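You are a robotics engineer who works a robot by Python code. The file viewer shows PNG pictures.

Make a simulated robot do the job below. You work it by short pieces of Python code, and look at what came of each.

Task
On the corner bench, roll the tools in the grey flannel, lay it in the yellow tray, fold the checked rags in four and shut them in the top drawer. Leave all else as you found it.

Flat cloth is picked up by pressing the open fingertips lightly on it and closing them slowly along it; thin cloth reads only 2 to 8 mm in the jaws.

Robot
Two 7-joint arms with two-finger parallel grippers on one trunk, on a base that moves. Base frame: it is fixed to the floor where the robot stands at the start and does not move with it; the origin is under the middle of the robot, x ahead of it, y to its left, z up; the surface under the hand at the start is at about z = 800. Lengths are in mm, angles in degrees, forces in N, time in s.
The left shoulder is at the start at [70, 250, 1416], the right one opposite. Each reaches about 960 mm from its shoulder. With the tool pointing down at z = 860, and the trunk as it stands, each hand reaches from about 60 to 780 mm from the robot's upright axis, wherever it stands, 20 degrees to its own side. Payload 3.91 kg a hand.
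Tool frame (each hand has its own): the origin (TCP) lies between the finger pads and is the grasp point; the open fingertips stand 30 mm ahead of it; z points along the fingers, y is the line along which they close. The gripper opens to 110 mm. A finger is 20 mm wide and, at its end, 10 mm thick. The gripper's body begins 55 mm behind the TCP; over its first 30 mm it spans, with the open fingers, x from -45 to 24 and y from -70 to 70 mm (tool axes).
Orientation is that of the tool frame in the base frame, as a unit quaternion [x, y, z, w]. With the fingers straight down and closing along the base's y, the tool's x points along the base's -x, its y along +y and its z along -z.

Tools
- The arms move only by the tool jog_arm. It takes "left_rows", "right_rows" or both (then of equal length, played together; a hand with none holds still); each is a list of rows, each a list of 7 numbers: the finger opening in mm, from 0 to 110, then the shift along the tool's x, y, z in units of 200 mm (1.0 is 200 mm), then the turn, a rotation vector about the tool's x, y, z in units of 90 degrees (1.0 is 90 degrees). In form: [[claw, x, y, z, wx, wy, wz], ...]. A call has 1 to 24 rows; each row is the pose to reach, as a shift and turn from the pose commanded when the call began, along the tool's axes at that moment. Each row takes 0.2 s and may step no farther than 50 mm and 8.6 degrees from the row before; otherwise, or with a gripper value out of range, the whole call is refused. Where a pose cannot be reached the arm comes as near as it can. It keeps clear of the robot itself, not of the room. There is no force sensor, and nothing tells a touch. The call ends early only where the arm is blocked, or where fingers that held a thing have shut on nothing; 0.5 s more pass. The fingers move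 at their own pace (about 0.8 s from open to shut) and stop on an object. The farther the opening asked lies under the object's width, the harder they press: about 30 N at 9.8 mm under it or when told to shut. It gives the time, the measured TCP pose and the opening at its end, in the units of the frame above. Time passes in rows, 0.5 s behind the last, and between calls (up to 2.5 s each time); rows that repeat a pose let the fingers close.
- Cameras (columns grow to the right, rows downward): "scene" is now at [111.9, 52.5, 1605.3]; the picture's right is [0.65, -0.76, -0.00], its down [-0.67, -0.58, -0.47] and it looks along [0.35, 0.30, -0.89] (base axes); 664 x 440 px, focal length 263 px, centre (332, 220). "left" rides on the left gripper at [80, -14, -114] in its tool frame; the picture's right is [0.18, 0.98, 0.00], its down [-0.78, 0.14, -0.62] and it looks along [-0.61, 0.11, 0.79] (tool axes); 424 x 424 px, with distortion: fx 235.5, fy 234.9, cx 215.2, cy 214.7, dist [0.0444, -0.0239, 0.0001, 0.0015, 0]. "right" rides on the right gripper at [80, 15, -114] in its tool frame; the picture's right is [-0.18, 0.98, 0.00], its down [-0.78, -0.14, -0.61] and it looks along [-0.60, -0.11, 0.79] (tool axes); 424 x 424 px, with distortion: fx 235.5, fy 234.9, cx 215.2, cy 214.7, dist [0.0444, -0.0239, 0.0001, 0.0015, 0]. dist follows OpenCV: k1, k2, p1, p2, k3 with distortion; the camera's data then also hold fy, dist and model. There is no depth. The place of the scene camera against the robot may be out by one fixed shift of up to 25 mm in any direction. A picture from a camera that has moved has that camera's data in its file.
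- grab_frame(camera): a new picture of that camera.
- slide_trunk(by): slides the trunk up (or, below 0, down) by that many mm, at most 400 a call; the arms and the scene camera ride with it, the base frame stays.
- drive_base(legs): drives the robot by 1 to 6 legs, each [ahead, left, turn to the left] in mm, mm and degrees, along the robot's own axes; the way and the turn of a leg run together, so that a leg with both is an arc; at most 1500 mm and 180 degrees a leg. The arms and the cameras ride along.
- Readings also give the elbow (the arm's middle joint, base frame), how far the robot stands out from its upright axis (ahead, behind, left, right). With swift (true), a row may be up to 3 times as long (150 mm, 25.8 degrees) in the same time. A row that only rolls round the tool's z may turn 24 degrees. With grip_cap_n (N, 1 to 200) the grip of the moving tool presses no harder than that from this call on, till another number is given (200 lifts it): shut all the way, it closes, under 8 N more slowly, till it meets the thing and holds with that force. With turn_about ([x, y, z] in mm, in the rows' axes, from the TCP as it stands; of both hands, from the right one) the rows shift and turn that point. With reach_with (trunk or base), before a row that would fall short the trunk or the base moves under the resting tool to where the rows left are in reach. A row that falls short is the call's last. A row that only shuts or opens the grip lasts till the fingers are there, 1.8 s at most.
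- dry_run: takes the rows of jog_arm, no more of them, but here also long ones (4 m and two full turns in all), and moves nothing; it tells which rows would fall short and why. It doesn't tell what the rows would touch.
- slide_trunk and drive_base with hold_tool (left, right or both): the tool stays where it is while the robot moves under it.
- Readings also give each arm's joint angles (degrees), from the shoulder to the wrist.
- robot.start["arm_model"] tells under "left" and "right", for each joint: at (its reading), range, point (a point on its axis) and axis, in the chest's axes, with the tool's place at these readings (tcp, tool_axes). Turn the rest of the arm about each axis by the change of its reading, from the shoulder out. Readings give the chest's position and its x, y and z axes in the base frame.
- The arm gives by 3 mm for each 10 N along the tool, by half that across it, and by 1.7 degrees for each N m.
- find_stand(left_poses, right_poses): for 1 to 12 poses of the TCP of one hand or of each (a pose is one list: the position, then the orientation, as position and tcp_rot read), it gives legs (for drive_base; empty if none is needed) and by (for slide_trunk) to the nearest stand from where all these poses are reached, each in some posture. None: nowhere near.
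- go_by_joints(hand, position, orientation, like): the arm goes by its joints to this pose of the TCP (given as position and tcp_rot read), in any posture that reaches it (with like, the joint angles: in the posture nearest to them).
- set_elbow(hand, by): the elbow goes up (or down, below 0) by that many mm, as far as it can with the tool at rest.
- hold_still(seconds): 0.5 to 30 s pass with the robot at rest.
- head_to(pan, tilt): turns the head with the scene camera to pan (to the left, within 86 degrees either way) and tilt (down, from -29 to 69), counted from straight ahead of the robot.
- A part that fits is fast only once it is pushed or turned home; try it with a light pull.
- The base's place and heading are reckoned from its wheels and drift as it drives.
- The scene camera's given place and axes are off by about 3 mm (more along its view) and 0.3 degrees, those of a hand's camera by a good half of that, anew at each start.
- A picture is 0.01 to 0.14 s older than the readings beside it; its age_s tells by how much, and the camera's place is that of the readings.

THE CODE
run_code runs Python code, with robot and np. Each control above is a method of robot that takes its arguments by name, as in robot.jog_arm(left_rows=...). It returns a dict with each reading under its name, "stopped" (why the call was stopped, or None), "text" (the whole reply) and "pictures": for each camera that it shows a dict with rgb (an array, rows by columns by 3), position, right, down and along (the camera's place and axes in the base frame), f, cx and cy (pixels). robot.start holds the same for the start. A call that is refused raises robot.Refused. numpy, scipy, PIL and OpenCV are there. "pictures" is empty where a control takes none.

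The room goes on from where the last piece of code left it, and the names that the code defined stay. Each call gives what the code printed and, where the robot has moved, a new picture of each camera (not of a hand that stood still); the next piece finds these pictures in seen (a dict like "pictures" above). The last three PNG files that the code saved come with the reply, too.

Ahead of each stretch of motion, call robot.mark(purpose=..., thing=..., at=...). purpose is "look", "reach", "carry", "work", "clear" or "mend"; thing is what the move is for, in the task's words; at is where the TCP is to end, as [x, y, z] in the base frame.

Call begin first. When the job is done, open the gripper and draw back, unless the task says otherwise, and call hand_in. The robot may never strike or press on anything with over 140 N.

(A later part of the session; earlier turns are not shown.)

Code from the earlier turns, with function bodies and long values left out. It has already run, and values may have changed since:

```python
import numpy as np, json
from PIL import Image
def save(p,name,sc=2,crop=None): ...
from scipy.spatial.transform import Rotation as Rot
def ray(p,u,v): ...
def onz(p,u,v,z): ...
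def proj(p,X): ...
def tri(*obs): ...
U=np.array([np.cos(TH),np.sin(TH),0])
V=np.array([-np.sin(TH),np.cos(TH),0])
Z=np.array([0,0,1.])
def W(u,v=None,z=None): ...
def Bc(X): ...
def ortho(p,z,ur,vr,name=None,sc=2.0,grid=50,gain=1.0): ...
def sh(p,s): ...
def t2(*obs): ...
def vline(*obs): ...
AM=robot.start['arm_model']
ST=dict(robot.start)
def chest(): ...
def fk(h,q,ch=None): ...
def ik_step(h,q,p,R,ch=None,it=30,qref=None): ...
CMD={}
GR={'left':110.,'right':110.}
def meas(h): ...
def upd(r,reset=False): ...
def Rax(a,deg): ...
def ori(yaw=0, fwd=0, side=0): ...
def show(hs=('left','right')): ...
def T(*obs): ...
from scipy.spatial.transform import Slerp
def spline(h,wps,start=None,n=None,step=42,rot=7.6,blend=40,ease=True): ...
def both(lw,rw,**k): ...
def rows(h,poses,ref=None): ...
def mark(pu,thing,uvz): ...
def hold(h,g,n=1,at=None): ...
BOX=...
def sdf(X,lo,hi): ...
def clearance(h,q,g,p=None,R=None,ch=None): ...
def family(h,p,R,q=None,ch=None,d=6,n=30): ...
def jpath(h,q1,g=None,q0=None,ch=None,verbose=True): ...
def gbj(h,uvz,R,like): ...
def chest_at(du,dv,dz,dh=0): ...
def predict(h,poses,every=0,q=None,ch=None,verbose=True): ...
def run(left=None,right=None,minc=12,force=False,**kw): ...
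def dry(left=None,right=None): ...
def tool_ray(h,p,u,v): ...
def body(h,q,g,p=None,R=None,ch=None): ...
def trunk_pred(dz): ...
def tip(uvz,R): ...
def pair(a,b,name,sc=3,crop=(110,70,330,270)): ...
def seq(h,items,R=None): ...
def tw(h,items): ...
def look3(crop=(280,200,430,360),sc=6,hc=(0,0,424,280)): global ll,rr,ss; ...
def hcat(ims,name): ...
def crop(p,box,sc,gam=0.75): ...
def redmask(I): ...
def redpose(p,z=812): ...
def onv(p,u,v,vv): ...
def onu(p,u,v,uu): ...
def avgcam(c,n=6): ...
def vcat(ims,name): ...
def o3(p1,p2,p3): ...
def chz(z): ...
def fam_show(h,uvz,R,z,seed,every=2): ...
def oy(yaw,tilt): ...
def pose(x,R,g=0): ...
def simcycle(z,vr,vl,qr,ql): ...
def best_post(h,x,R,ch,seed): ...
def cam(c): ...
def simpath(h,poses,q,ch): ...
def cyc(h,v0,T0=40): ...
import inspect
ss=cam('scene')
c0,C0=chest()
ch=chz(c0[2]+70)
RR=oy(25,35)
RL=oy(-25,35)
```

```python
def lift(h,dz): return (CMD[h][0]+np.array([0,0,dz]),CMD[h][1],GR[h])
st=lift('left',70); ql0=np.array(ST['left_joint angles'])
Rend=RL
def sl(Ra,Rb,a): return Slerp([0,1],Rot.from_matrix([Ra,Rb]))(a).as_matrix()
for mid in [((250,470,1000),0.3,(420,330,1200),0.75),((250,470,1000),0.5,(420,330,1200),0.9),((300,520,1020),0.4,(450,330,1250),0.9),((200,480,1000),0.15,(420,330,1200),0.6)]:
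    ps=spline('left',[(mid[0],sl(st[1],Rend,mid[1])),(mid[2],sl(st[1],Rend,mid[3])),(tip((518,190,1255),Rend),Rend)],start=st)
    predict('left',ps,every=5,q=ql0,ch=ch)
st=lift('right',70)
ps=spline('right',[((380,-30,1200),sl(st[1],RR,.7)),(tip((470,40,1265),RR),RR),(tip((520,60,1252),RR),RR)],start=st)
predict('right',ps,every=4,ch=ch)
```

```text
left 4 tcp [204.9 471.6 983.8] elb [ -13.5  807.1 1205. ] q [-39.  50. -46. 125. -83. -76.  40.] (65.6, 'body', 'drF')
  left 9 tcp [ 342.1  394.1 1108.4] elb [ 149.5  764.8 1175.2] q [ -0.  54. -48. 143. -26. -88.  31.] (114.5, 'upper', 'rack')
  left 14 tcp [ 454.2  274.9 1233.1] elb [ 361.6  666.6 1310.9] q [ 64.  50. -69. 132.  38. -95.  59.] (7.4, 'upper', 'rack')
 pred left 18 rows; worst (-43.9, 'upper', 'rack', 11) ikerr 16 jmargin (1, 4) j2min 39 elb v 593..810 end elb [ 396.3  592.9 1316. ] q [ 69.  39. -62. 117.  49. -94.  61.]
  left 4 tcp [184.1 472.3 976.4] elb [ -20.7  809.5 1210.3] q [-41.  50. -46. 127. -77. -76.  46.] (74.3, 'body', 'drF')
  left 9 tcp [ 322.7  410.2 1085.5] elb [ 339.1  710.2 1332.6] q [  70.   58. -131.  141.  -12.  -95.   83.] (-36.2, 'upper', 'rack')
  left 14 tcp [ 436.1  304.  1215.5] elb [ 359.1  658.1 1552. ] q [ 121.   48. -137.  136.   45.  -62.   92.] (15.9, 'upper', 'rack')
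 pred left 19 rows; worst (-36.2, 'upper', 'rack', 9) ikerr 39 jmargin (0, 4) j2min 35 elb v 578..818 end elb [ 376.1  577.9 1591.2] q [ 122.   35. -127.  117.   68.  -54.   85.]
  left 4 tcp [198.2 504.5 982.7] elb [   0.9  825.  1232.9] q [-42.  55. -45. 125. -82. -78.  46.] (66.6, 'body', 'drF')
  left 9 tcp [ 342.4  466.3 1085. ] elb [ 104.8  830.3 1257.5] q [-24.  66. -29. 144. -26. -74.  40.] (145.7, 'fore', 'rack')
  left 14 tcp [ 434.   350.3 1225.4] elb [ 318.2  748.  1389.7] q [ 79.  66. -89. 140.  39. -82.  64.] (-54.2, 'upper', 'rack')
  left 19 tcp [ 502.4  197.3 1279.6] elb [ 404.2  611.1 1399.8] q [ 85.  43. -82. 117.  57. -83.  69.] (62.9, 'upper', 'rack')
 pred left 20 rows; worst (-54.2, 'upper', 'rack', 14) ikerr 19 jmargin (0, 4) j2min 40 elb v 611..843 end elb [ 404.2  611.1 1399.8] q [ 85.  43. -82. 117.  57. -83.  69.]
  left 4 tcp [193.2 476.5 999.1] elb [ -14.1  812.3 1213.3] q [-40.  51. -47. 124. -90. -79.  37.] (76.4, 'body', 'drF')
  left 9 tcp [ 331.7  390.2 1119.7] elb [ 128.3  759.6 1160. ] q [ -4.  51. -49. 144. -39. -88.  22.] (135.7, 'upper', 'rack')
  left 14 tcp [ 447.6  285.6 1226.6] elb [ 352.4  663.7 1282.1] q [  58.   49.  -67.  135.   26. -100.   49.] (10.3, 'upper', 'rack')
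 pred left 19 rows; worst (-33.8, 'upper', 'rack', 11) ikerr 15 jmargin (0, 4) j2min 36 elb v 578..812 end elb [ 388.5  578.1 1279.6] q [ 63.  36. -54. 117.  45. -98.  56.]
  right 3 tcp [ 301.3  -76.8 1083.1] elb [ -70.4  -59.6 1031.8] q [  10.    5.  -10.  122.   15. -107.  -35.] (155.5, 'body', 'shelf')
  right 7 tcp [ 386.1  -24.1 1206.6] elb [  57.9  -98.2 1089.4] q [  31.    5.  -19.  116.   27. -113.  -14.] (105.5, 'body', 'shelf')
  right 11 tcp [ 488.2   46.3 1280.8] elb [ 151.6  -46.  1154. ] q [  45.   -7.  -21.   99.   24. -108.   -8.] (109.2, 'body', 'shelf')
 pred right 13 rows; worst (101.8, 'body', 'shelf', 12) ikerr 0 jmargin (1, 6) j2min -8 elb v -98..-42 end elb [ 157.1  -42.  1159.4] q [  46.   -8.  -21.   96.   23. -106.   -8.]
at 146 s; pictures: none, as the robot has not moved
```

```python
import time
def search(h,st,q0,ch,end,Rend,gen,N=60,seed=0):
    rng=np.random.default_rng(seed); res=[]
    for k in range(N):
        wps=gen(rng)+[(end,Rend)]
        ps=spline(h,wps,start=st)
        jm,jj,cm,em,q=simpath(h,ps,q0,ch)
        res.append((min(jm*3,cm)-10*em-0.5*len(ps),jm,jj,cm,em,len(ps),np.round(q),wps))
    res.sort(key=lambda r:-r[0]); return res
t=time.time()
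st=lift('left',70)
def gen(r):
    return [((r.uniform(150,300),r.uniform(330,480),r.uniform(940,1030)),sl(st[1],RL,r.uniform(0.1,.6))),((r.uniform(380,450),r.uniform(130,280),r.uniform(1050,1220)),sl(st[1],RL,r.uniform(0.6,1))),((465,195,1265),RL)]
resL=search('left',st,ql0,ch,tip((518,190,1255),RL),RL,gen,N=70)
for r in resL[:5]: print(r[:7],[np.round(w[0]) for w in r[7]])
print(time.time()-t)
```

```text
(-1.0, 3, 6, 46, 0, 20, array([  47.,   22.,  -33.,  117.,   30., -111.,   39.])) [array([257., 355., 976.]), array([ 419.,  217., 1083.]), array([ 465,  195, 1265]), array([ 502.,  197., 1280.])]
(-3.5, 2, 6, 38, 0, 19, array([  46.,   21.,  -32.,  117.,   28., -112.,   38.])) [array([226., 448., 948.]), array([ 394.,  251., 1133.]), array([ 465,  195, 1265]), array([ 502.,  197., 1280.])]
(-3.5, 2, 6, 49, 0, 19, array([  46.,   20.,  -31.,  117.,   28., -112.,   37.])) [array([258., 352., 965.]), array([ 420.,  265., 1126.]), array([ 465,  195, 1265]), array([ 502.,  197., 1280.])]
(-4.0, 2, 4, 81, 0, 20, array([  46.,   20.,  -31.,  117.,   28., -112.,   37.])) [array([ 242.,  388., 1030.]), array([ 428.,  228., 1167.]), array([ 465,  195, 1265]), array([ 502.,  197., 1280.])]
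(-4.0, 2, 6, 61, 0, 20, array([  46.,   20.,  -31.,  117.,   27., -112.,   36.])) [array([236., 378., 993.]), array([ 407.,  264., 1089.]), array([ 465,  195, 1265]), array([ 502.,  197., 1280.])]
3.78715181350708
at 146 s; pictures: none, as the robot has not moved
```

```python
qtL,e=ik_step('left',[65,40,-64,113,46,-88,58],W(tip((518,190,1255),RL)),RL,ch,it=100)
out=[]
for x in [(150,440,1000),(230,400,1010),(280,360,1030),(330,330,1080),(380,260,1130),(400,230,1200),(100,470,1010)]:
  for a in (0.1,0.35,0.6,0.85):
    ps=spline('left',[(x,sl(st[1],RL,a))],start=st)
    jm,jj,cm,em,q=simpath('left',ps,ql0,ch)
    c2=jpath('left',qtL,q0=q,ch=ch,g=40,verbose=False)
    print(x,a,len(ps),jm,jj,cm,em,np.round(q),'then',c2)
```

```text
(150, 440, 1000) 0.1 5 22 4 92 0 [-41.  45. -51. 122. -99. -80.  31.] then 8.6
(150, 440, 1000) 0.35 6 14 4 112 0 [-42.  45. -49. 130. -82. -78.  40.] then 16.5
(150, 440, 1000) 0.6 9 6 4 129 0 [-43.  49. -47. 138. -63. -75.  49.] then 28.3
(150, 440, 1000) 0.85 12 0 4 142 0 [-42.  56. -42. 144. -42. -70.  64.] then 22.3
(230, 400, 1010) 0.1 7 20 4 65 0 [-32.  41. -46. 124. -89. -72.  23.] then 8.1
(230, 400, 1010) 0.35 7 12 4 79 0 [-33.  41. -44. 132. -70. -72.  28.] then 16.7
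(230, 400, 1010) 0.6 9 5 4 94 0 [-32.  42. -40. 139. -48. -73.  35.] then 28.6
(230, 400, 1010) 0.85 12 1 4 108 0 [-30.  47. -35. 143. -23. -72.  47.] then 32.7
(280, 360, 1030) 0.1 9 19 4 63 0 [-25.  37. -44. 125. -81. -67.  13.] then 14.9
(280, 360, 1030) 0.35 9 12 4 74 0 [-25.  34. -41. 132. -62. -71.  17.] then 24.9
(280, 360, 1030) 0.6 9 6 4 86 0 [-23.  34. -37. 138. -39. -76.  23.] then 29.3
(280, 360, 1030) 0.85 12 2 4 98 0 [-21.  37. -31. 142. -15. -78.  34.] then 38.6
(330, 330, 1080) 0.1 10 14 4 76 0 [-18.  33. -41. 130. -71. -65.   0.] then 26.2
(330, 330, 1080) 0.35 10 9 4 84 0 [-16.  29. -38. 135. -51. -73.   3.] then 32.9
(330, 330, 1080) 0.6 10 4 4 93 0 [-13.  27. -33. 140. -30. -82.  10.] then 43.2
(330, 330, 1080) 0.85 12 1 4 101 0 [-10.  28. -26. 142.  -7. -89.  22.] then 49.2
(380, 260, 1130) 0.1 13 14 4 82 0 [ -6.  21. -40. 129. -61. -65. -17.] then 30.5
(380, 260, 1130) 0.35 13 10 4 88 0 [ -4.  15. -37. 132. -46. -77. -13.] then 45.3
(380, 260, 1130) 0.6 13 6 4 96 0 [ -1.  10. -31. 135. -30. -89.  -6.] then 61.7
(380, 260, 1130) 0.85 13 3 4 98 0 [   3.    7.  -23.  136.  -12. -100.    6.] then 75.1
(400, 230, 1200) 0.1 14 9 4 99 0 [  2.  14. -38. 132. -54. -70. -31.] then 57.4
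(400, 230, 1200) 0.35 14 5 4 97 0 [  5.   6. -34. 134. -44. -84. -26.] then 73.0
(400, 230, 1200) 0.6 14 2 4 97 0 [  9.  -1. -28. 134. -32. -98. -18.] then 80.6
(400, 230, 1200) 0.85 14 1 4 111 8 [  21.   12.  -30.  134.   -4. -114.   15.] then 80.6
(100, 470, 1010) 0.1 4 19 1 134 0 [ -47.   47.  -54.  122. -104.  -86.   35.] then 13.0
(100, 470, 1010) 0.35 6 14 4 151 0 [-48.  49. -53. 130. -89. -83.  46.] then 19.5
(100, 470, 1010) 0.6 9 6 4 162 0 [-50.  53. -51. 138. -72. -78.  58.] then 20.9
(100, 470, 1010) 0.85 12 1 4 170 7 [-41.  64. -58. 143. -56. -75.  79.] then 11.8
at 146 s; pictures: none, as the robot has not moved
```

```python
mark('reach','pink checked rag',tip((518,190,1255),RL))
upd(robot.slide_trunk(by=70),True); c0,C0=chest(); show()
D=both([((260,380,1020),sl(CMD['left'][1],RL,0.15)),((390,250,1190),sl(CMD['left'][1],RL,0.35))],[((400,-30,1230),sl(CMD['right'][1],RR,0.35))])
for h in D: 
    c,e,q=predict(h,D[h],every=4)
    qt,e=ik_step(h,[65,40,-64,113,46,-88,58] if h=='left' else [58,13,-49,91,48,-85,11],W(tip((518,190,1255) if h=='left' else (520,60,1252),RL if h=='left' else RR)),RL if h=='left' else RR,it=100)
    jpath(h,qt,q0=q)
```

```text
left tcp [ 23.9 478.2 918.7] err [0. 0. 0.] w 51.8 elb [ -96.2  764.5 1177. ] q [ -44.1   37.2  -57.9   97.2 -115.7  -93.    41.6]
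right tcp [ 224.9 -121.8  969.3] err [0. 0. 0.] w 50.6 elb [-190.3  -77.  1032. ] q [ -5.8  14.   -8.5 119.9  12.4 -91.3 -41.4]
chest [-118.2  263.2 1420.5] t 147.6 stopped None
  left 3 tcp [148.3 426.5 972.1] elb [ -57.3  770.6 1168.2] q [ -38.   41.  -52.  116. -101.  -79.   32.] (70.8, 'body', 'drF')
  left 7 tcp [ 275.9  363.8 1041.2] elb [ -17.1  730.8 1118.8] q [-26.  36. -44. 130. -76. -69.  13.] (123.9, 'body', 'drF')
  left 11 tcp [ 359.7  280.3 1150.4] elb [  47.7  592.  1039.6] q [ -6.  19. -39. 138. -49. -79. -15.] (126.5, 'upper', 'drF')
 pred left 14 rows; worst (64.6, 'body', 'drF', 4) ikerr 0 jmargin (6, 4) j2min 11 elb v 522..772 end elb [  88.8  522.2 1028.5] q [  3.  11. -37. 136. -43. -86. -22.]
    (array([ 397.3,  221.7, 1195.1]), (97.8, 'upper', 'drF'))
    (array([ 415.2,  179.4, 1202.2]), (108.4, 'body', 'shelf'))
    (array([ 432.6,  155. , 1209.4]), (85.4, 'body', 'shelf'))
    (array([ 452.2,  148.6, 1219.4]), (70.2, 'body', 'shelf'))
    (array([ 473.6,  158.6, 1236. ]), (69.7, 'body', 'shelf'))
    (array([ 493.9,  181.9, 1262.3]), (91.6, 'body', 'shelf'))
    (array([ 502.4,  197.3, 1279.6]), (80.6, 'upper', 'rack'))
  right 3 tcp [ 273.2  -96.4 1041.2] elb [-114.2  -74.4 1028.7] q [   5.   10.  -11.  122.   12. -103.  -38.] (189.2, 'body', 'shelf')
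  right 7 tcp [ 326.9  -68.3 1121.1] elb [ -18.4  -65.  1046.1] q [  18.    4.  -13.  120.   12. -114.  -34.] (125.5, 'body', 'shelf')
  right 11 tcp [ 380.5  -40.2 1201. ] elb [  60.8 -174.2 1124.9] q [  38.   15.  -30.  114.   33. -113.   -8.] (101.8, 'body', 'shelf')
 pred right 14 rows; worst (100.2, 'body', 'shelf', 10) ikerr 0 jmargin (0, 6) j2min 4 elb v -174..-65 end elb [  90.1 -169.5 1144.4] q [  43.   13.  -30.  112.   35. -115.   -7.]
    (array([ 407.3,  -23.3, 1235.3]), (115.3, 'body', 'shelf'))
    (array([ 427.3,   -7.4, 1243.1]), (116.3, 'body', 'shelf'))
    (array([ 446.1,    7.9, 1250.7]), (109.0, 'body', 'shelf'))
    (array([ 463.7,   22.2, 1258.1]), (103.8, 'body', 'shelf'))
    (array([ 480.5,   35.5, 1265.5]), (101.2, 'body', 'shelf'))
    (array([ 496.6,   47.4, 1272.8]), (101.0, 'body', 'shelf'))
    (array([ 504.4,   52.7, 1276.6]), (101.8, 'body', 'shelf'))
at 148 s; pictures: scene, right, left
```

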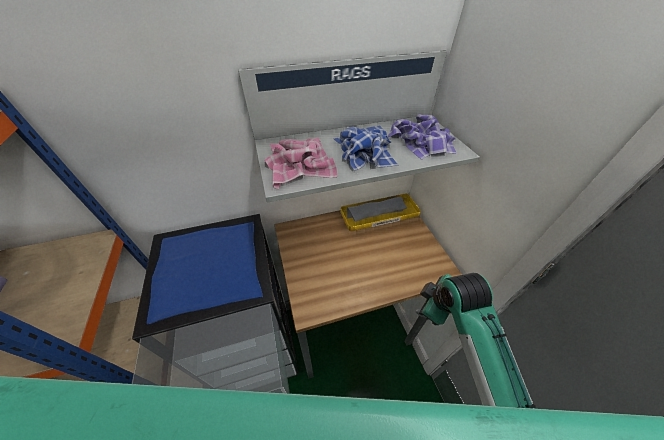

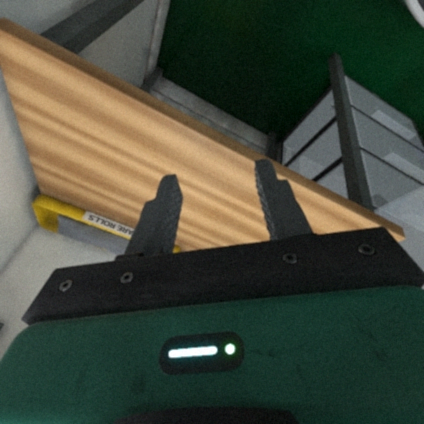

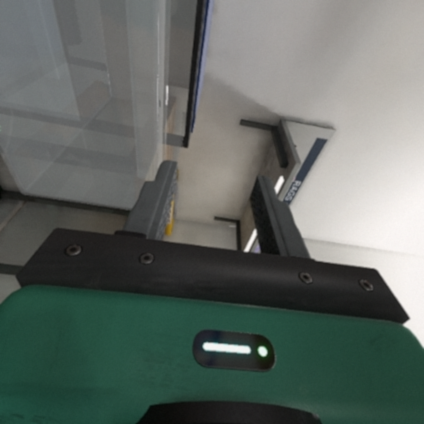

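```python
def tipclear(h,q,g,ch=None):
    t,Rt,pts,_=fk(h,q,ch); X=Bc(np.array([t+Rt@[x,y*(g/2+10),z] for x in(-10,10) for y in(-1,1) for z in(30,0,-30)]))
    return min((round(float(sdf(X,lo,hi).min()),1),n) for n,(lo,hi) in BOX.items())
def jp2(h,q1,q0=None,g=40,ch=None):
    q0=np.array(ST[h+'_joint angles'] if q0 is None else q0,float)
    L=[q0*(1-a)+np.array(q1)*a for a in np.linspace(0,1,13)[1:]]
    return min(clearance(h,q,g,ch=ch) for q in L),min(tipclear(h,q,g,ch) for q in L),[tuple(np.round(Bc(fk(h,q,ch)[0])).astype(int).tolist()) for q in L[1::3]]
xL=(518,190,1255); xR=(520,60,1252)
qtL,e=ik_step('left',[65,40,-64,113,46,-88,58],W(tip(xL,RL)),RL,it=100)
qtR,e=ik_step('right',[58,13,-49,91,48,-85,11],W(tip(xR,RR)),RR,it=100)
D=both([((260,380,1020),sl(CMD['left'][1],RL,0.1),34),((385,255,1225),sl(CMD['left'][1],RL,0.3),34)],[((335,-60,1150),sl(CMD['right'][1],RR,0.0)@Rot.from_rotvec([0,0,0]).as_matrix(),34)])
for h,qt in (('left',qtL),('right',qtR)):
    c,e,q=predict(h,D[h]); print(jp2(h,qt,q))
print(Bc(CMD['right'][1][:,2]),Bc(CMD['right'][1][:,1]))
for x in [(335,-60,1150),(350,-50,1180)]:
  for R in (oy(25,35),oy(15,45),oy(10,50)):
    ps=spline('right',[(x,R,34)],n=15); c,e,q=predict('right',ps); print(jp2('right',qtR,q))
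```

```text
pred left 14 rows; worst (63.8, 'body', 'drF', 4) ikerr 0 jmargin (3, 4) j2min 10 elb v 511..772 end elb [  96.4  511.4 1028.5] q [  5.  10. -37. 140. -44. -87. -29.]
((78.2, 'body', 'shelf'), (13.5, 'shelf'), [(400, 199, 1229), (425, 152, 1230), (457, 149, 1237), (492, 181, 1264)])
 pred right 14 rows; worst (115.6, 'body', 'shelf', 13) ikerr 0 jmargin (1, 6) j2min 6 elb v -184..-75 end elb [   8.5 -182.  1099.4] q [  30.   19.  -30.  119.   28. -114.  -14.]
((79.1, 'body', 'shelf'), (4.5, 'shelf'), [(367, -42, 1168), (414, -12, 1196), (456, 17, 1228), (493, 44, 1264)])
[ 0.3 -0.1 -0.9] [-0.5  0.8 -0.2]
 pred right 15 rows; worst (132.7, 'body', 'shelf', 14) ikerr 0 jmargin (6, 6) j2min -1 elb v -77..-33 end elb [ -15.7  -33.3 1042.6] q [  16.   -1.   -4.  122.   24. -109.  -28.]
((90.9, 'body', 'shelf'), (19.6, 'shelf'), [(377, -30, 1186), (427, 14, 1227), (464, 45, 1255), (494, 55, 1272)])
 pred right 15 rows; worst (153.2, 'body', 'shelf', 14) ikerr 0 jmargin (18, 4) j2min -4 elb v -76..-1 end elb [ -49.9   -1.4 1031. ] q [ 10.  -4.  -2. 126.  20. -97. -24.]
((87.4, 'body', 'shelf'), (18.8, 'shelf'), [(380, -23, 1188), (430, 28, 1230), (465, 59, 1256), (495, 60, 1272)])
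 pred right 15 rows; worst (164.0, 'body', 'shelf', 14) ikerr 0 jmargin (16, 4) j2min -5 elb v -75..18 end elb [ -68.    17.8 1027.4] q [  6.  -5.  -2. 128.  17. -90. -23.]
((84.5, 'body', 'shelf'), (17.3, 'shelf'), [(382, -19, 1188), (433, 36, 1231), (467, 67, 1256), (495, 63, 1271)])
 pred right 15 rows; worst (124.9, 'body', 'shelf', 14) ikerr 0 jmargin (2, 6) j2min -3 elb v -77..-30 end elb [  17.3  -30.1 1055. ] q [  21.   -3.   -5.  121.   22. -113.  -26.]
((100.6, 'body', 'shelf'), (29.4, 'shelf'), [(387, -22, 1212), (432, 20, 1247), (466, 48, 1267), (495, 56, 1275)])
 pred right 15 rows; worst (144.4, 'body', 'shelf', 14) ikerr 0 jmargin (14, 6) j2min -6 elb v -76..-1 end elb [ -16.1   -0.6 1040.7] q [  15.   -6.   -4.  126.   18. -101.  -22.]
((97.1, 'body', 'shelf'), (29.6, 'shelf'), [(390, -14, 1214), (435, 34, 1249), (467, 62, 1267), (495, 60, 1274)])
 pred right 15 rows; worst (154.5, 'body', 'shelf', 14) ikerr 0 jmargin (16, 2) j2min -7 elb v -75..18 end elb [ -34.3   17.5 1035.4] q [ 11.  -7.  -4. 128.  15. -94. -20.]
((94.3, 'body', 'shelf'), (29.0, 'shelf'), [(392, -10, 1215), (437, 42, 1250), (469, 70, 1267), (496, 63, 1274)])
at 148 s; pictures: none, as the robot has not moved
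```

```python
xL=(505,190,1280); xR=(510,58,1272)
qtL,e=ik_step('left',[65,40,-64,113,46,-88,58],W(tip(xL,RL)),RL,it=100)
qtR,e=ik_step('right',[58,13,-49,91,48,-85,11],W(tip(xR,RR)),RR,it=100)
D=both([((270,370,1020),sl(CMD['left'][1],RL,0.1),34),((400,240,1225),sl(CMD['left'][1],RL,0.25),34)],[((350,-60,1180),oy(20,40),34)])
ok=True
for h,qt in (('left',qtL),('right',qtR)):
    c,e,q=predict(h,D[h]); j=jp2(h,qt,q); print(np.round(qt),j); ok&=j[1][0]>20
print(ok)
```

```text
pred left 15 rows; worst (59.8, 'body', 'drF', 4) ikerr 0 jmargin (6, 4) j2min 10 elb v 509..770 end elb [ 107.8  509.1 1030.4] q [  6.  10. -37. 136. -45. -83. -30.]
[ 71.  39. -61. 118.  52. -97.  61.] ((85.9, 'upper', 'rack'), (30.0, 'shelf'), [(414, 190, 1233), (436, 148, 1241), (461, 147, 1255), (484, 181, 1288)])
 pred right 15 rows; worst (134.4, 'body', 'shelf', 14) ikerr 0 jmargin (8, 6) j2min -3 elb v -77..-23 end elb [   1.7  -23.1 1048. ] q [  18.   -3.   -3.  123.   21. -107.  -24.]
[ 61.  14. -47.  97.  51. -92.  15.] ((112.9, 'body', 'shelf'), (41.5, 'shelf'), [(387, -28, 1217), (431, 17, 1257), (461, 47, 1281), (486, 54, 1294)])
True
at 148 s; pictures: none, as the robot has not moved
```

```python
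mark('reach','pink checked rag',tip(xL,RL))
run(**D)
gbj('left',tip(xL,RL),RL,qtL)
mark('reach','pink checked rag',tip(xR,RR))
gbj('right',tip(xR,RR),RR,qtR)
look3((230,100,430,230),5,(0,0,424,300))
```

```text
pred left 15 rows; worst (59.8, 'body', 'drF', 4) ikerr 0 jmargin (6, 4) j2min 10 elb v 509..770 end elb [ 107.8  509.1 1030.4] q [  6.  10. -37. 136. -45. -83. -30.]
 pred right 15 rows; worst (134.4, 'body', 'shelf', 14) ikerr 0 jmargin (8, 6) j2min -3 elb v -77..-23 end elb [   1.7  -23.1 1048. ] q [  18.   -3.   -3.  123.   21. -107.  -24.]
dry: every row is in reach
left tcp [ 399.9  239.1 1224.3] err [-0.1 -0.9 -0.7] w 33.9 elb [ 114.4  514.6 1031.1] q [  6.8  11.3 -38.2 136.8 -45.5 -84.3 -29.7]
right tcp [ 349.7  -61.9 1179.5] err [-0.3 -1.9 -0.5] w 33.6 elb [   1.2  -25.9 1046.9] q [  17.9   -2.8   -3.1  124.1   21.7 -107.1  -23.8]
chest [-115.3  261.9 1420.6] t 151.9 stopped None
left tcp [ 489.   197.1 1304.5] err [-0.4 -0.2 -0.1] w 33.9 elb [ 406.9  594.3 1345.1] q [ 74.8  39.9 -65.2 119.6  53.6 -95.3  64.6]
chest [-114.1  262.  1420.9] t 155.7 stopped None
right tcp [ 494.8   50.8 1295.9] err [ 0.4  0.1 -0.7] w 33.6 elb [ 154.9 -251.1 1330. ] q [ 74.7  22.9 -65.1  99.   63.5 -78.4  24.7]
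chest [-113.   261.5 1420.2] t 158.6 stopped None
at 159 s; pictures: scene, right, left, p.png, s0.png
```

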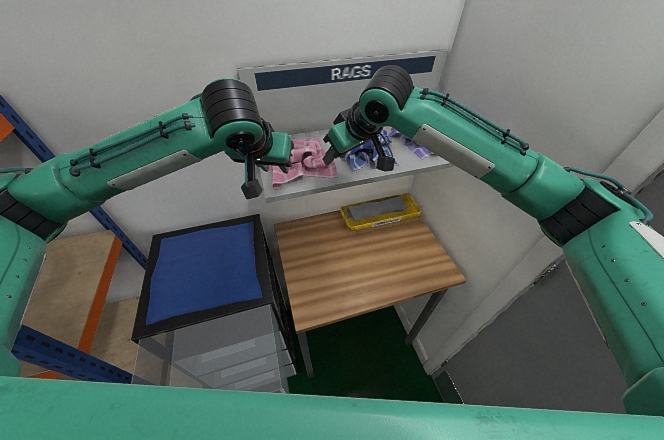

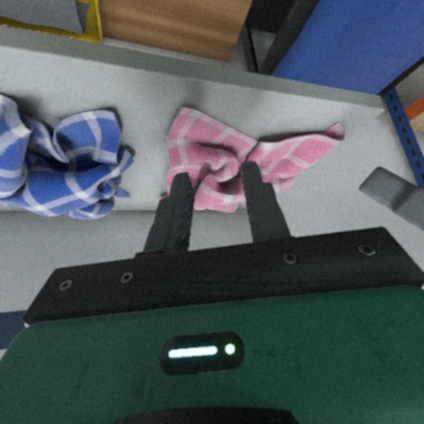

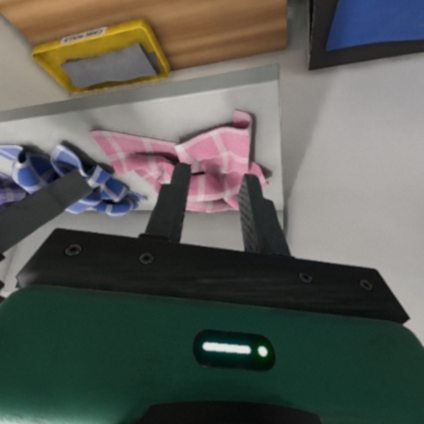

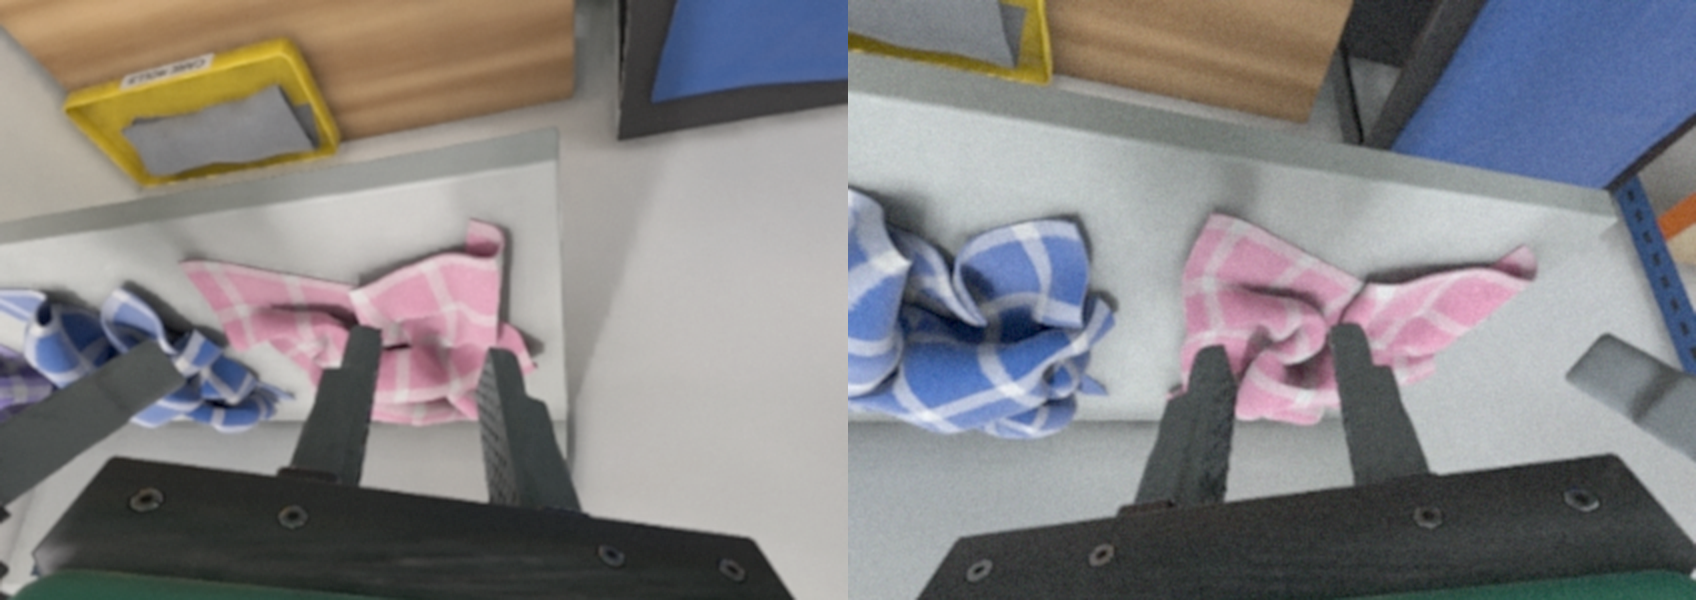

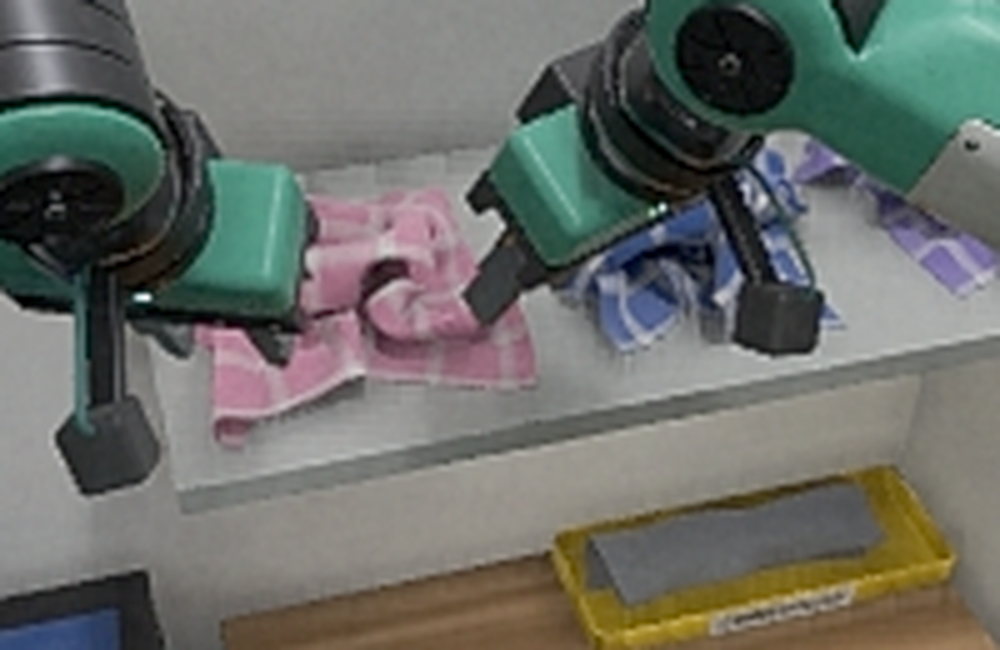

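```python
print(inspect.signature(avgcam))
ll=avgcam('left'); rr=avgcam('right')
a=crop(ll,(200,95,280,175),9,1.0); b=crop(rr,(280,100,360,180),9,1.0)
hcat([a,b]).save('a.png') 
hcat([ortho(ll,1207,(480,680),(0,250),sc=3,grid=20),ortho(rr,1207,(480,680),(0,250),sc=3,grid=20)]).save('b.png')
```

```text
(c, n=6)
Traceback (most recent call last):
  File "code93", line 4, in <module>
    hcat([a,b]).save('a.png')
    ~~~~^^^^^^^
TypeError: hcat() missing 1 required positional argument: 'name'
at 159 s; pictures: none, as the robot has not moved
```

```python
hcat([a,b],'a.png') 
hcat([ortho(ll,1207,(480,680),(0,250),sc=3,grid=20),ortho(rr,1207,(480,680),(0,250),sc=3,grid=20)],'b.png')
```

```text
at 159 s; pictures: a.png, b.png
```

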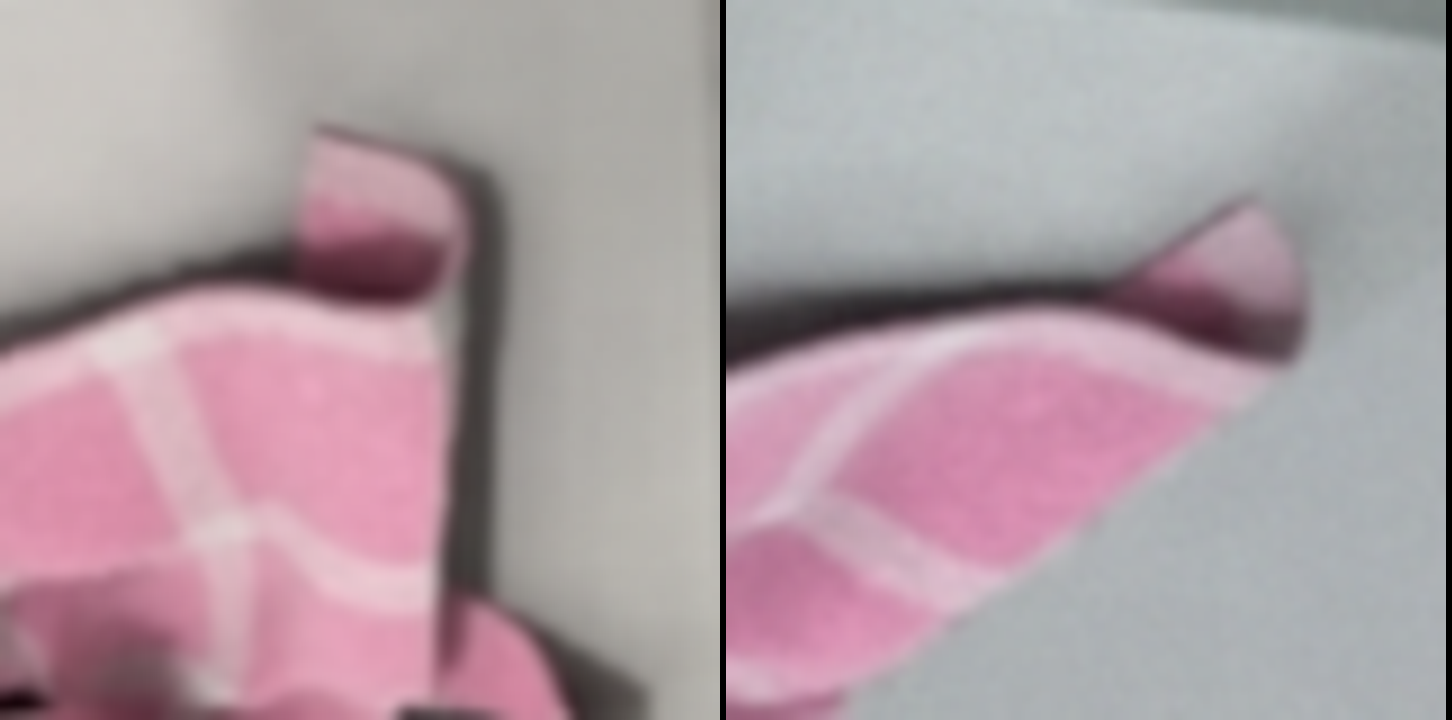

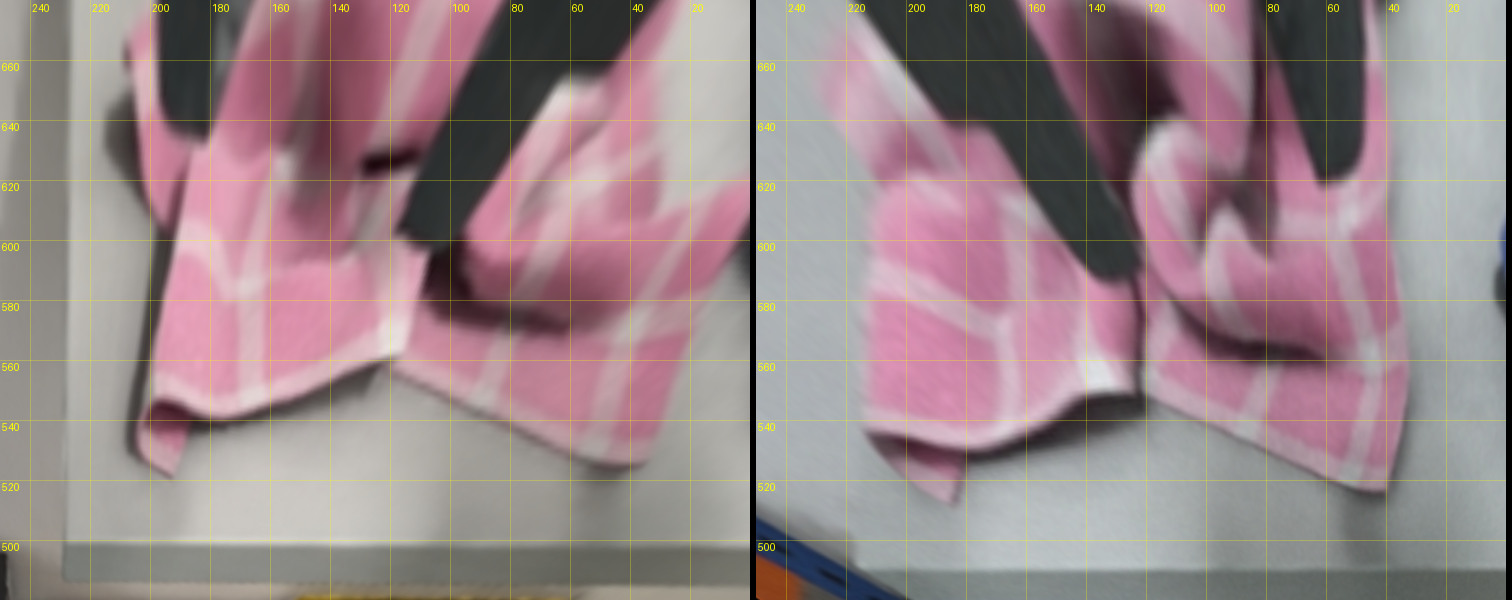

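```python
ll0,rr0=ll,rr
def ctip(c,R):
    # tip centre for a given contact point (lowest tip edge)
    x=Bc(R[:,0]); s=-1 if x[2]<0 else 1
    x=np.array([R[:,0]@U,R[:,0]@V,R[:,0]@Z])
    return np.array(c,float)+s*10*x
def tipx(uvz,R): return tuple(np.array(uvz,float)-30*np.array([R[:,2]@U,R[:,2]@V,R[:,2]@Z]))
print(tip((0,0,0),RR),tipx((0,0,0),RR))
tip=tipx
print(ctip((537.5,50.6,1200),RR),ctip((535,194,1202),RL))
D=both(tw('left',[(ctip((525,197,1232),RL),RL,32)]),tw('right',[(ctip((530,47,1228),RR),RR,31)]))
mark('reach','pink checked rag',tip(ctip((537.5,50.6,1200),RR),RR))
run(**D)
ll=avgcam('left'); rr=avgcam('right')
vcat([pair(ll0,rr0,'x.png',2,(0,40,424,240)) or Image.open('x.png'),pair(ll,rr,'y.png',2,(0,40,424,240)) or Image.open('y.png')],'a.png')
hcat([ortho(ll,1202,(480,640),(0,250),sc=3,grid=20),ortho(rr,1199,(480,640),(0,250),sc=3,grid=20)],'b.png')
hcat([ortho(ll0,1202,(480,640),(0,250),sc=3,grid=20),ortho(rr0,1199,(480,640),(0,250),sc=3,grid=20)],'c.png')
```

```text
(np.float64(-15.595103721770537), np.float64(-7.272116295183119), np.float64(24.57456132866976)) (np.float64(-15.595103721770537), np.float64(-7.272116295183119), np.float64(24.57456132866976))
[ 544.9   54.1 1205.7] [ 542.4  190.5 1207.7]
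 pred left 2 rows; worst (70.0, 'upper', 'rack', 1) ikerr 0 jmargin (23, 6) j2min 41 elb v 599..604 end elb [ 400.2  604.  1326.6] q [ 71.  41. -67. 116.  50. -89.  62.]
 pred right 2 rows; worst (71.2, 'upper', 'wallR', 0) ikerr 0 jmargin (39, 6) j2min 22 elb v -251..-246 end elb [ 158.  -246.3 1312.7] q [ 72.  22. -67.  94.  62. -74.  21.]
dry: every row is in reach
left tcp [ 516.7  200.5 1262.3] err [-0.1 -0.3 -0. ] w 31.0 elb [ 398.8  605.2 1325.1] q [ 70.8  41.2 -66.7 116.2  49.6 -89.7  61.7]
right tcp [ 522.3   42.9 1257.6] err [ 0.5 -0.3 -0.7] w 30.4 elb [ 156.4 -243.5 1312. ] q [ 72.1  21.6 -66.4  93.6  61.3 -74.2  20.6]
chest [-113.   261.5 1420.3] t 159.8 stopped None
at 160 s; pictures: scene, right, left, a.png, b.png, c.png
```

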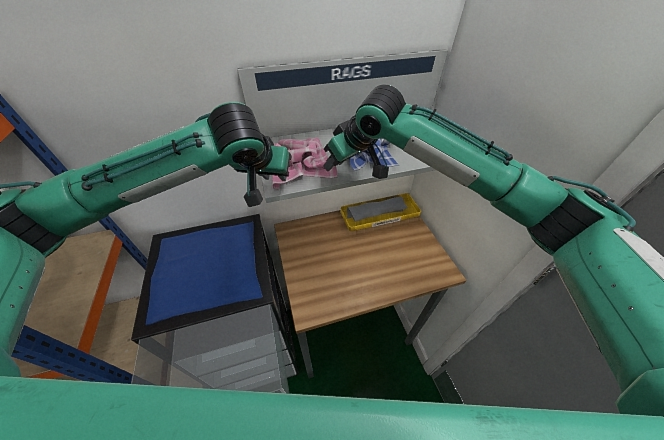

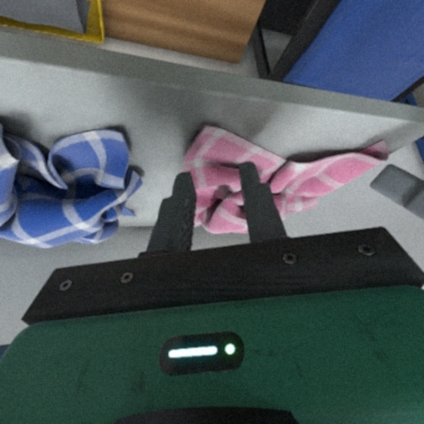

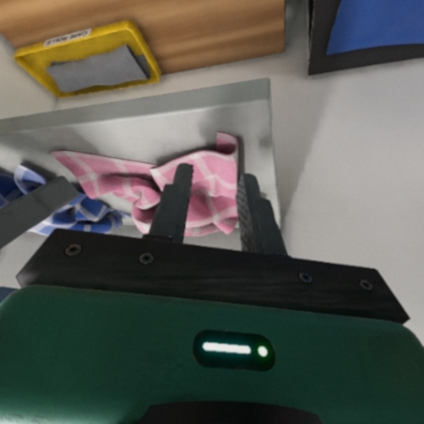

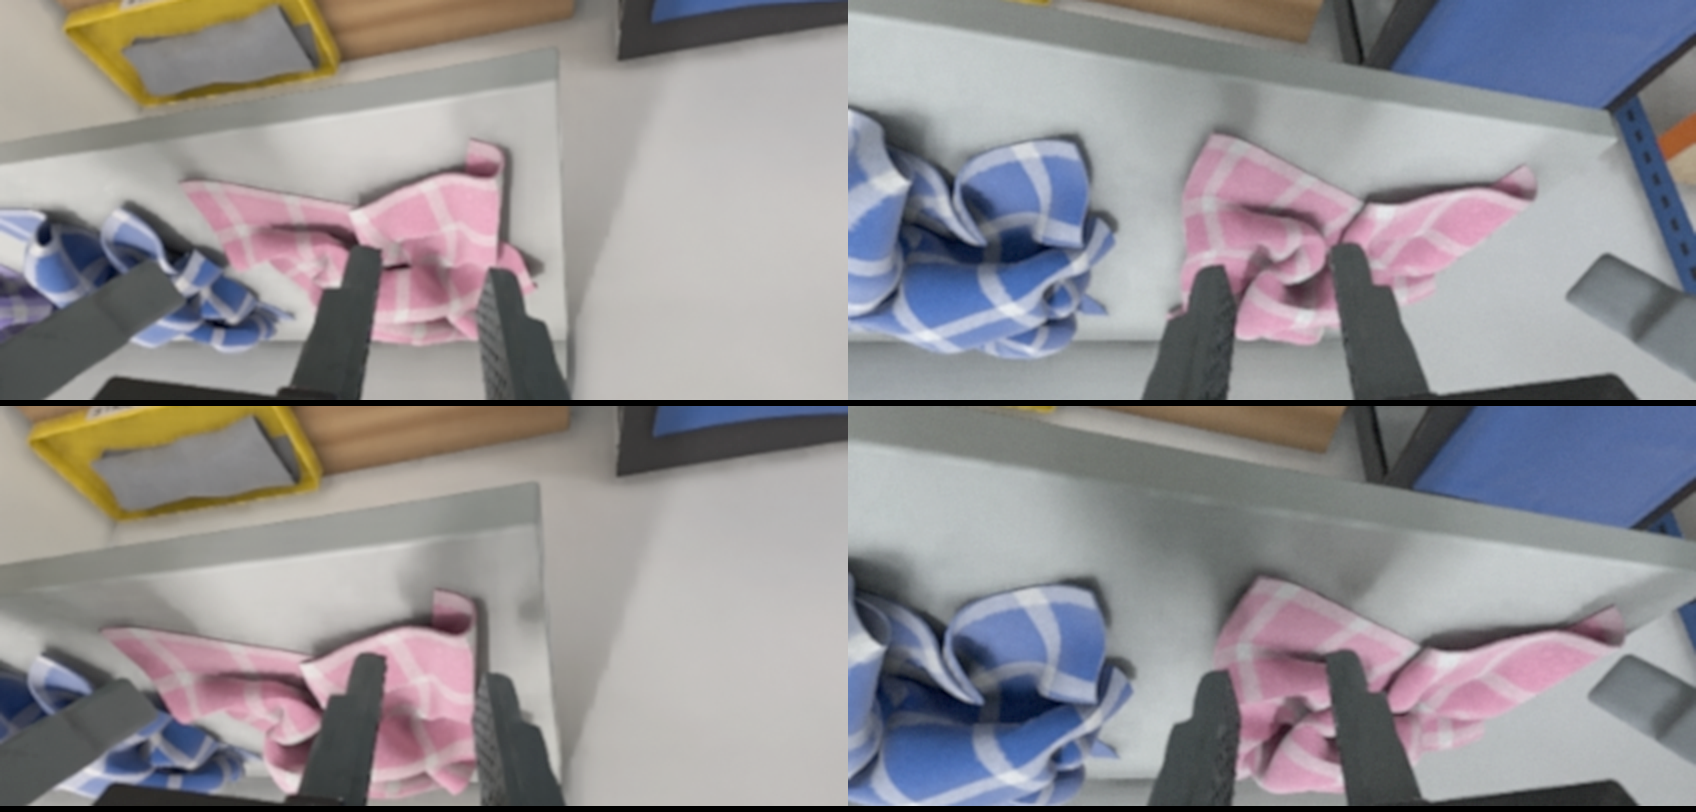

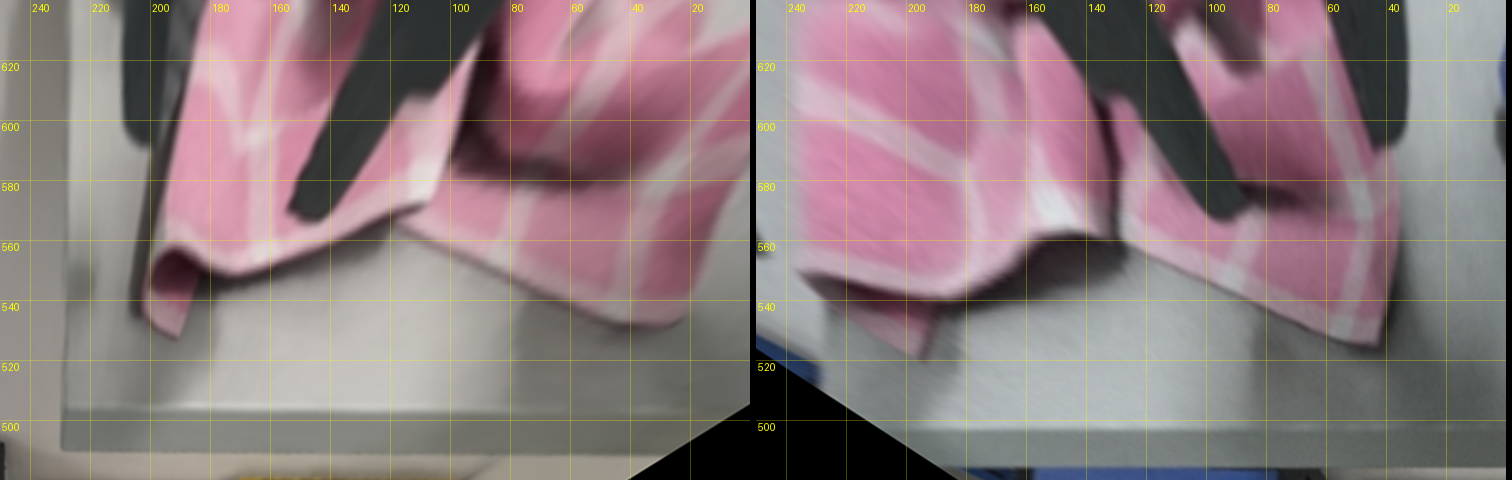

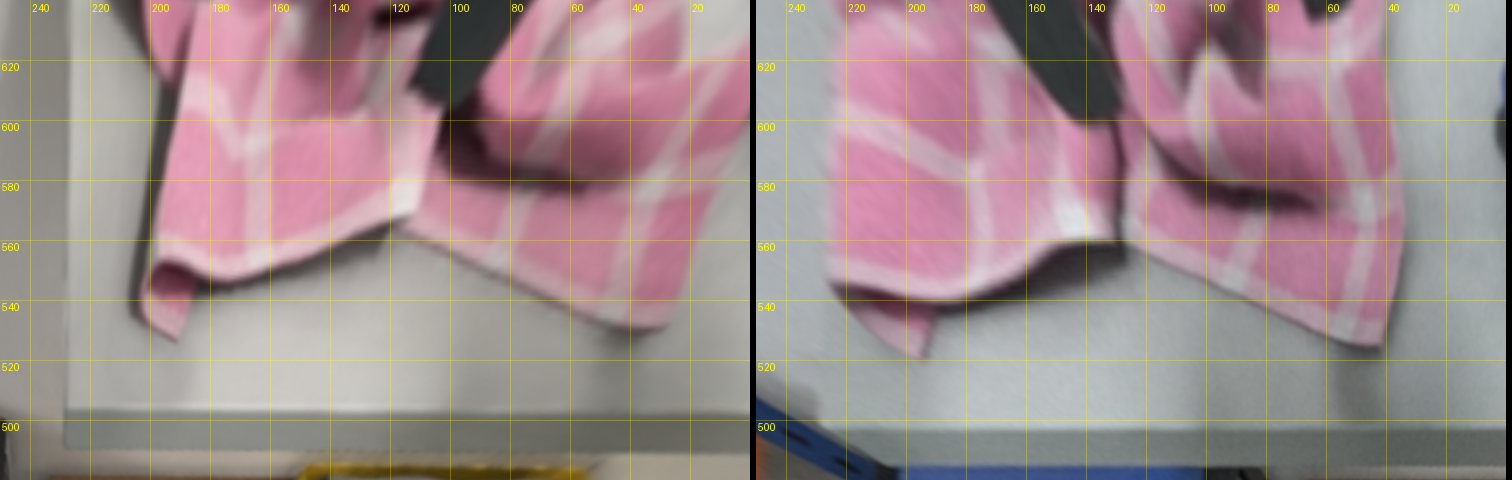

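```python
cR=np.array((538,52,1198.)); cL=np.array((536,192,1200.))
D=both(tw('left',[(ctip(cL+(0,0,10),RL),RL,32),(ctip(cL,RL),RL,32)]),tw('right',[(ctip(cR+(0,0,10),RR),RR,31),(ctip(cR,RR),RR,31)]),step=14)
run(**D)
look3((230,100,430,230),5,(60,60,364,260))
```

```text
pred left 4 rows; worst (56.3, 'body', 'shelf', 3) ikerr 0 jmargin (26, 6) j2min 41 elb v 602..603 end elb [ 396.5  602.  1311.1] q [ 68.  41. -68. 114.  47. -86.  61.]
 pred right 4 rows; worst (52.6, 'body', 'shelf', 3) ikerr 0 jmargin (41, 6) j2min 21 elb v -244..-238 end elb [ 158.4 -238.4 1297.2] q [ 70.  21. -68.  92.  59. -72.  20.]
dry: every row is in reach
left tcp [ 527.7  195.7 1232.6] err [-0.1 -0.1  2.3] w 30.7 elb [ 395.5  603.4 1310.9] q [ 68.2  40.7 -68.  113.9  46.3 -86.4  61.1]
right tcp [ 529.9   48.5 1229.2] err [0.1 0.3 0.9] w 30.4 elb [ 157.1 -235.3 1298. ] q [ 70.   20.6 -67.4  91.7  59.2 -71.8  20. ]
chest [-113.2  261.7 1420.5] t 161.1 stopped None
at 161 s; pictures: scene, right, left, p.png, s0.png
```

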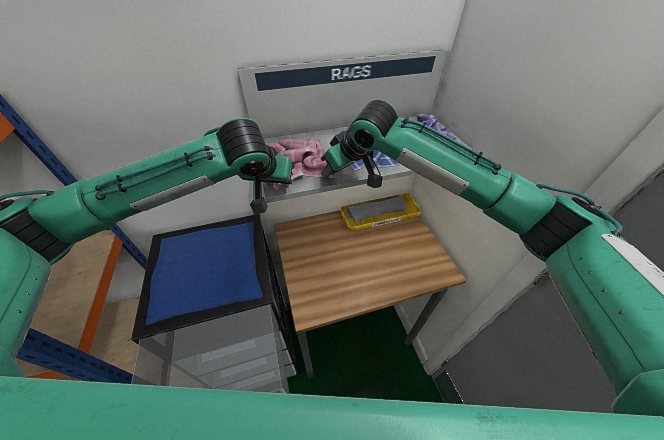

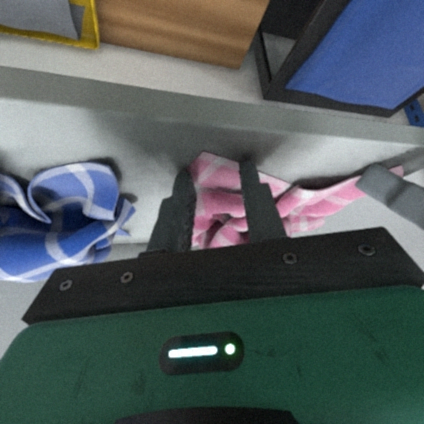

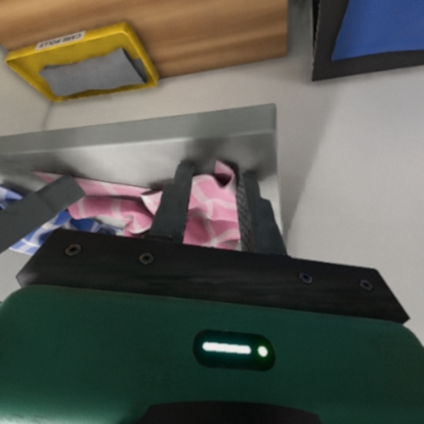

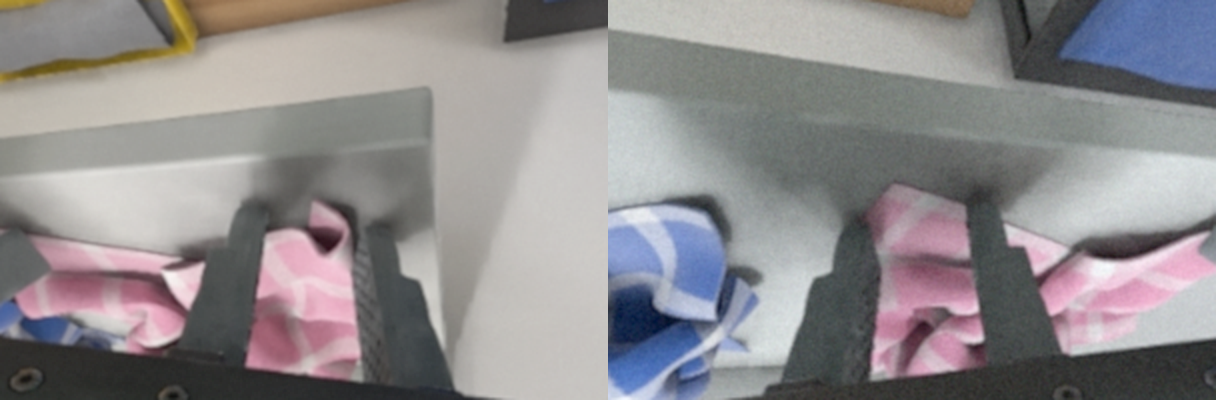

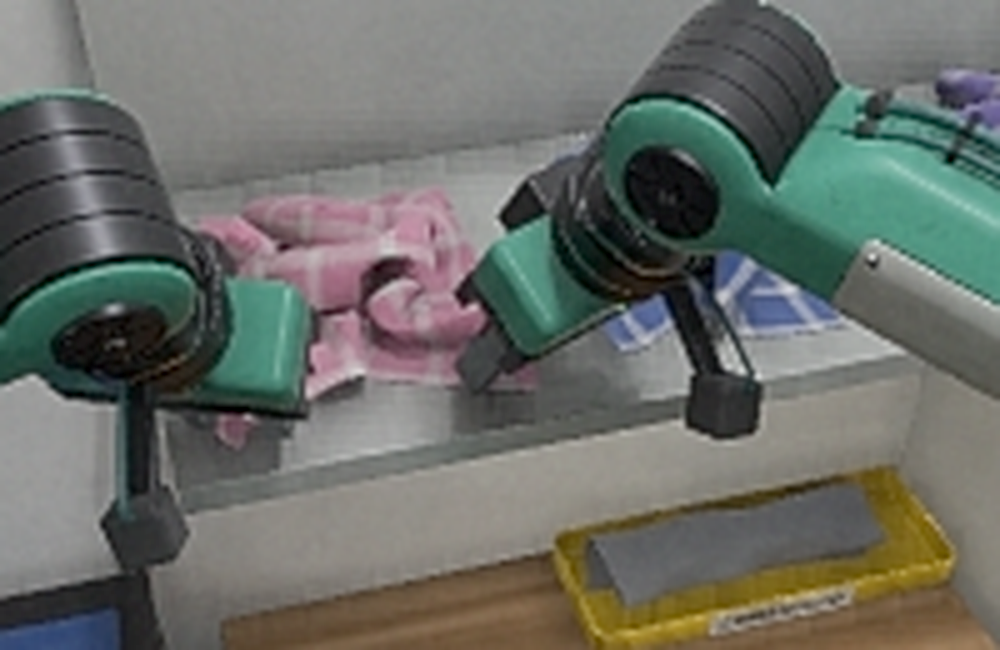

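```python
mark('work','pink checked rag',tip(ctip(cR,RR),RR))
def closing(h,dz=0,gs=(26,20,14,0)):
    p,R=CMD[h]; return [(p+np.array([0,0,dz]),R,float(g)) for g in gs]
run(left=closing('left'),right=closing('right',-1.2),grip_cap_n=20)
look3((230,100,430,230),5,(60,60,364,260))
```

```text
pred left 4 rows; worst (56.3, 'body', 'shelf', 0) ikerr 0 jmargin (29, 6) j2min 41 elb v 602..602 end elb [ 396.1  601.6 1310. ] q [ 68.  41. -68. 114.  46. -86.  61.]
 pred right 4 rows; worst (51.4, 'body', 'shelf', 0) ikerr 0 jmargin (43, 6) j2min 21 elb v -238..-238 end elb [ 157.8 -237.9 1296.2] q [ 70.  21. -68.  92.  59. -72.  20.]
dry: every row is in reach
left tcp [ 526.3  196.4 1232.3] err [-1.5  0.6  2. ] w 2.6 elb [ 395.3  603.6 1310. ] q [ 68.1  40.7 -67.9 113.9  46.3 -86.4  61. ]
right tcp [ 529.2   48.7 1229.1] err [-0.6  0.5  2. ] w 1.9 elb [ 156.8 -236.2 1296.9] q [ 69.9  20.6 -67.4  91.7  59.  -71.6  19.8]
chest [-114.3  262.4 1420.3] t 163.6 stopped None
at 164 s; pictures: scene, right, left, p.png, s0.png
```

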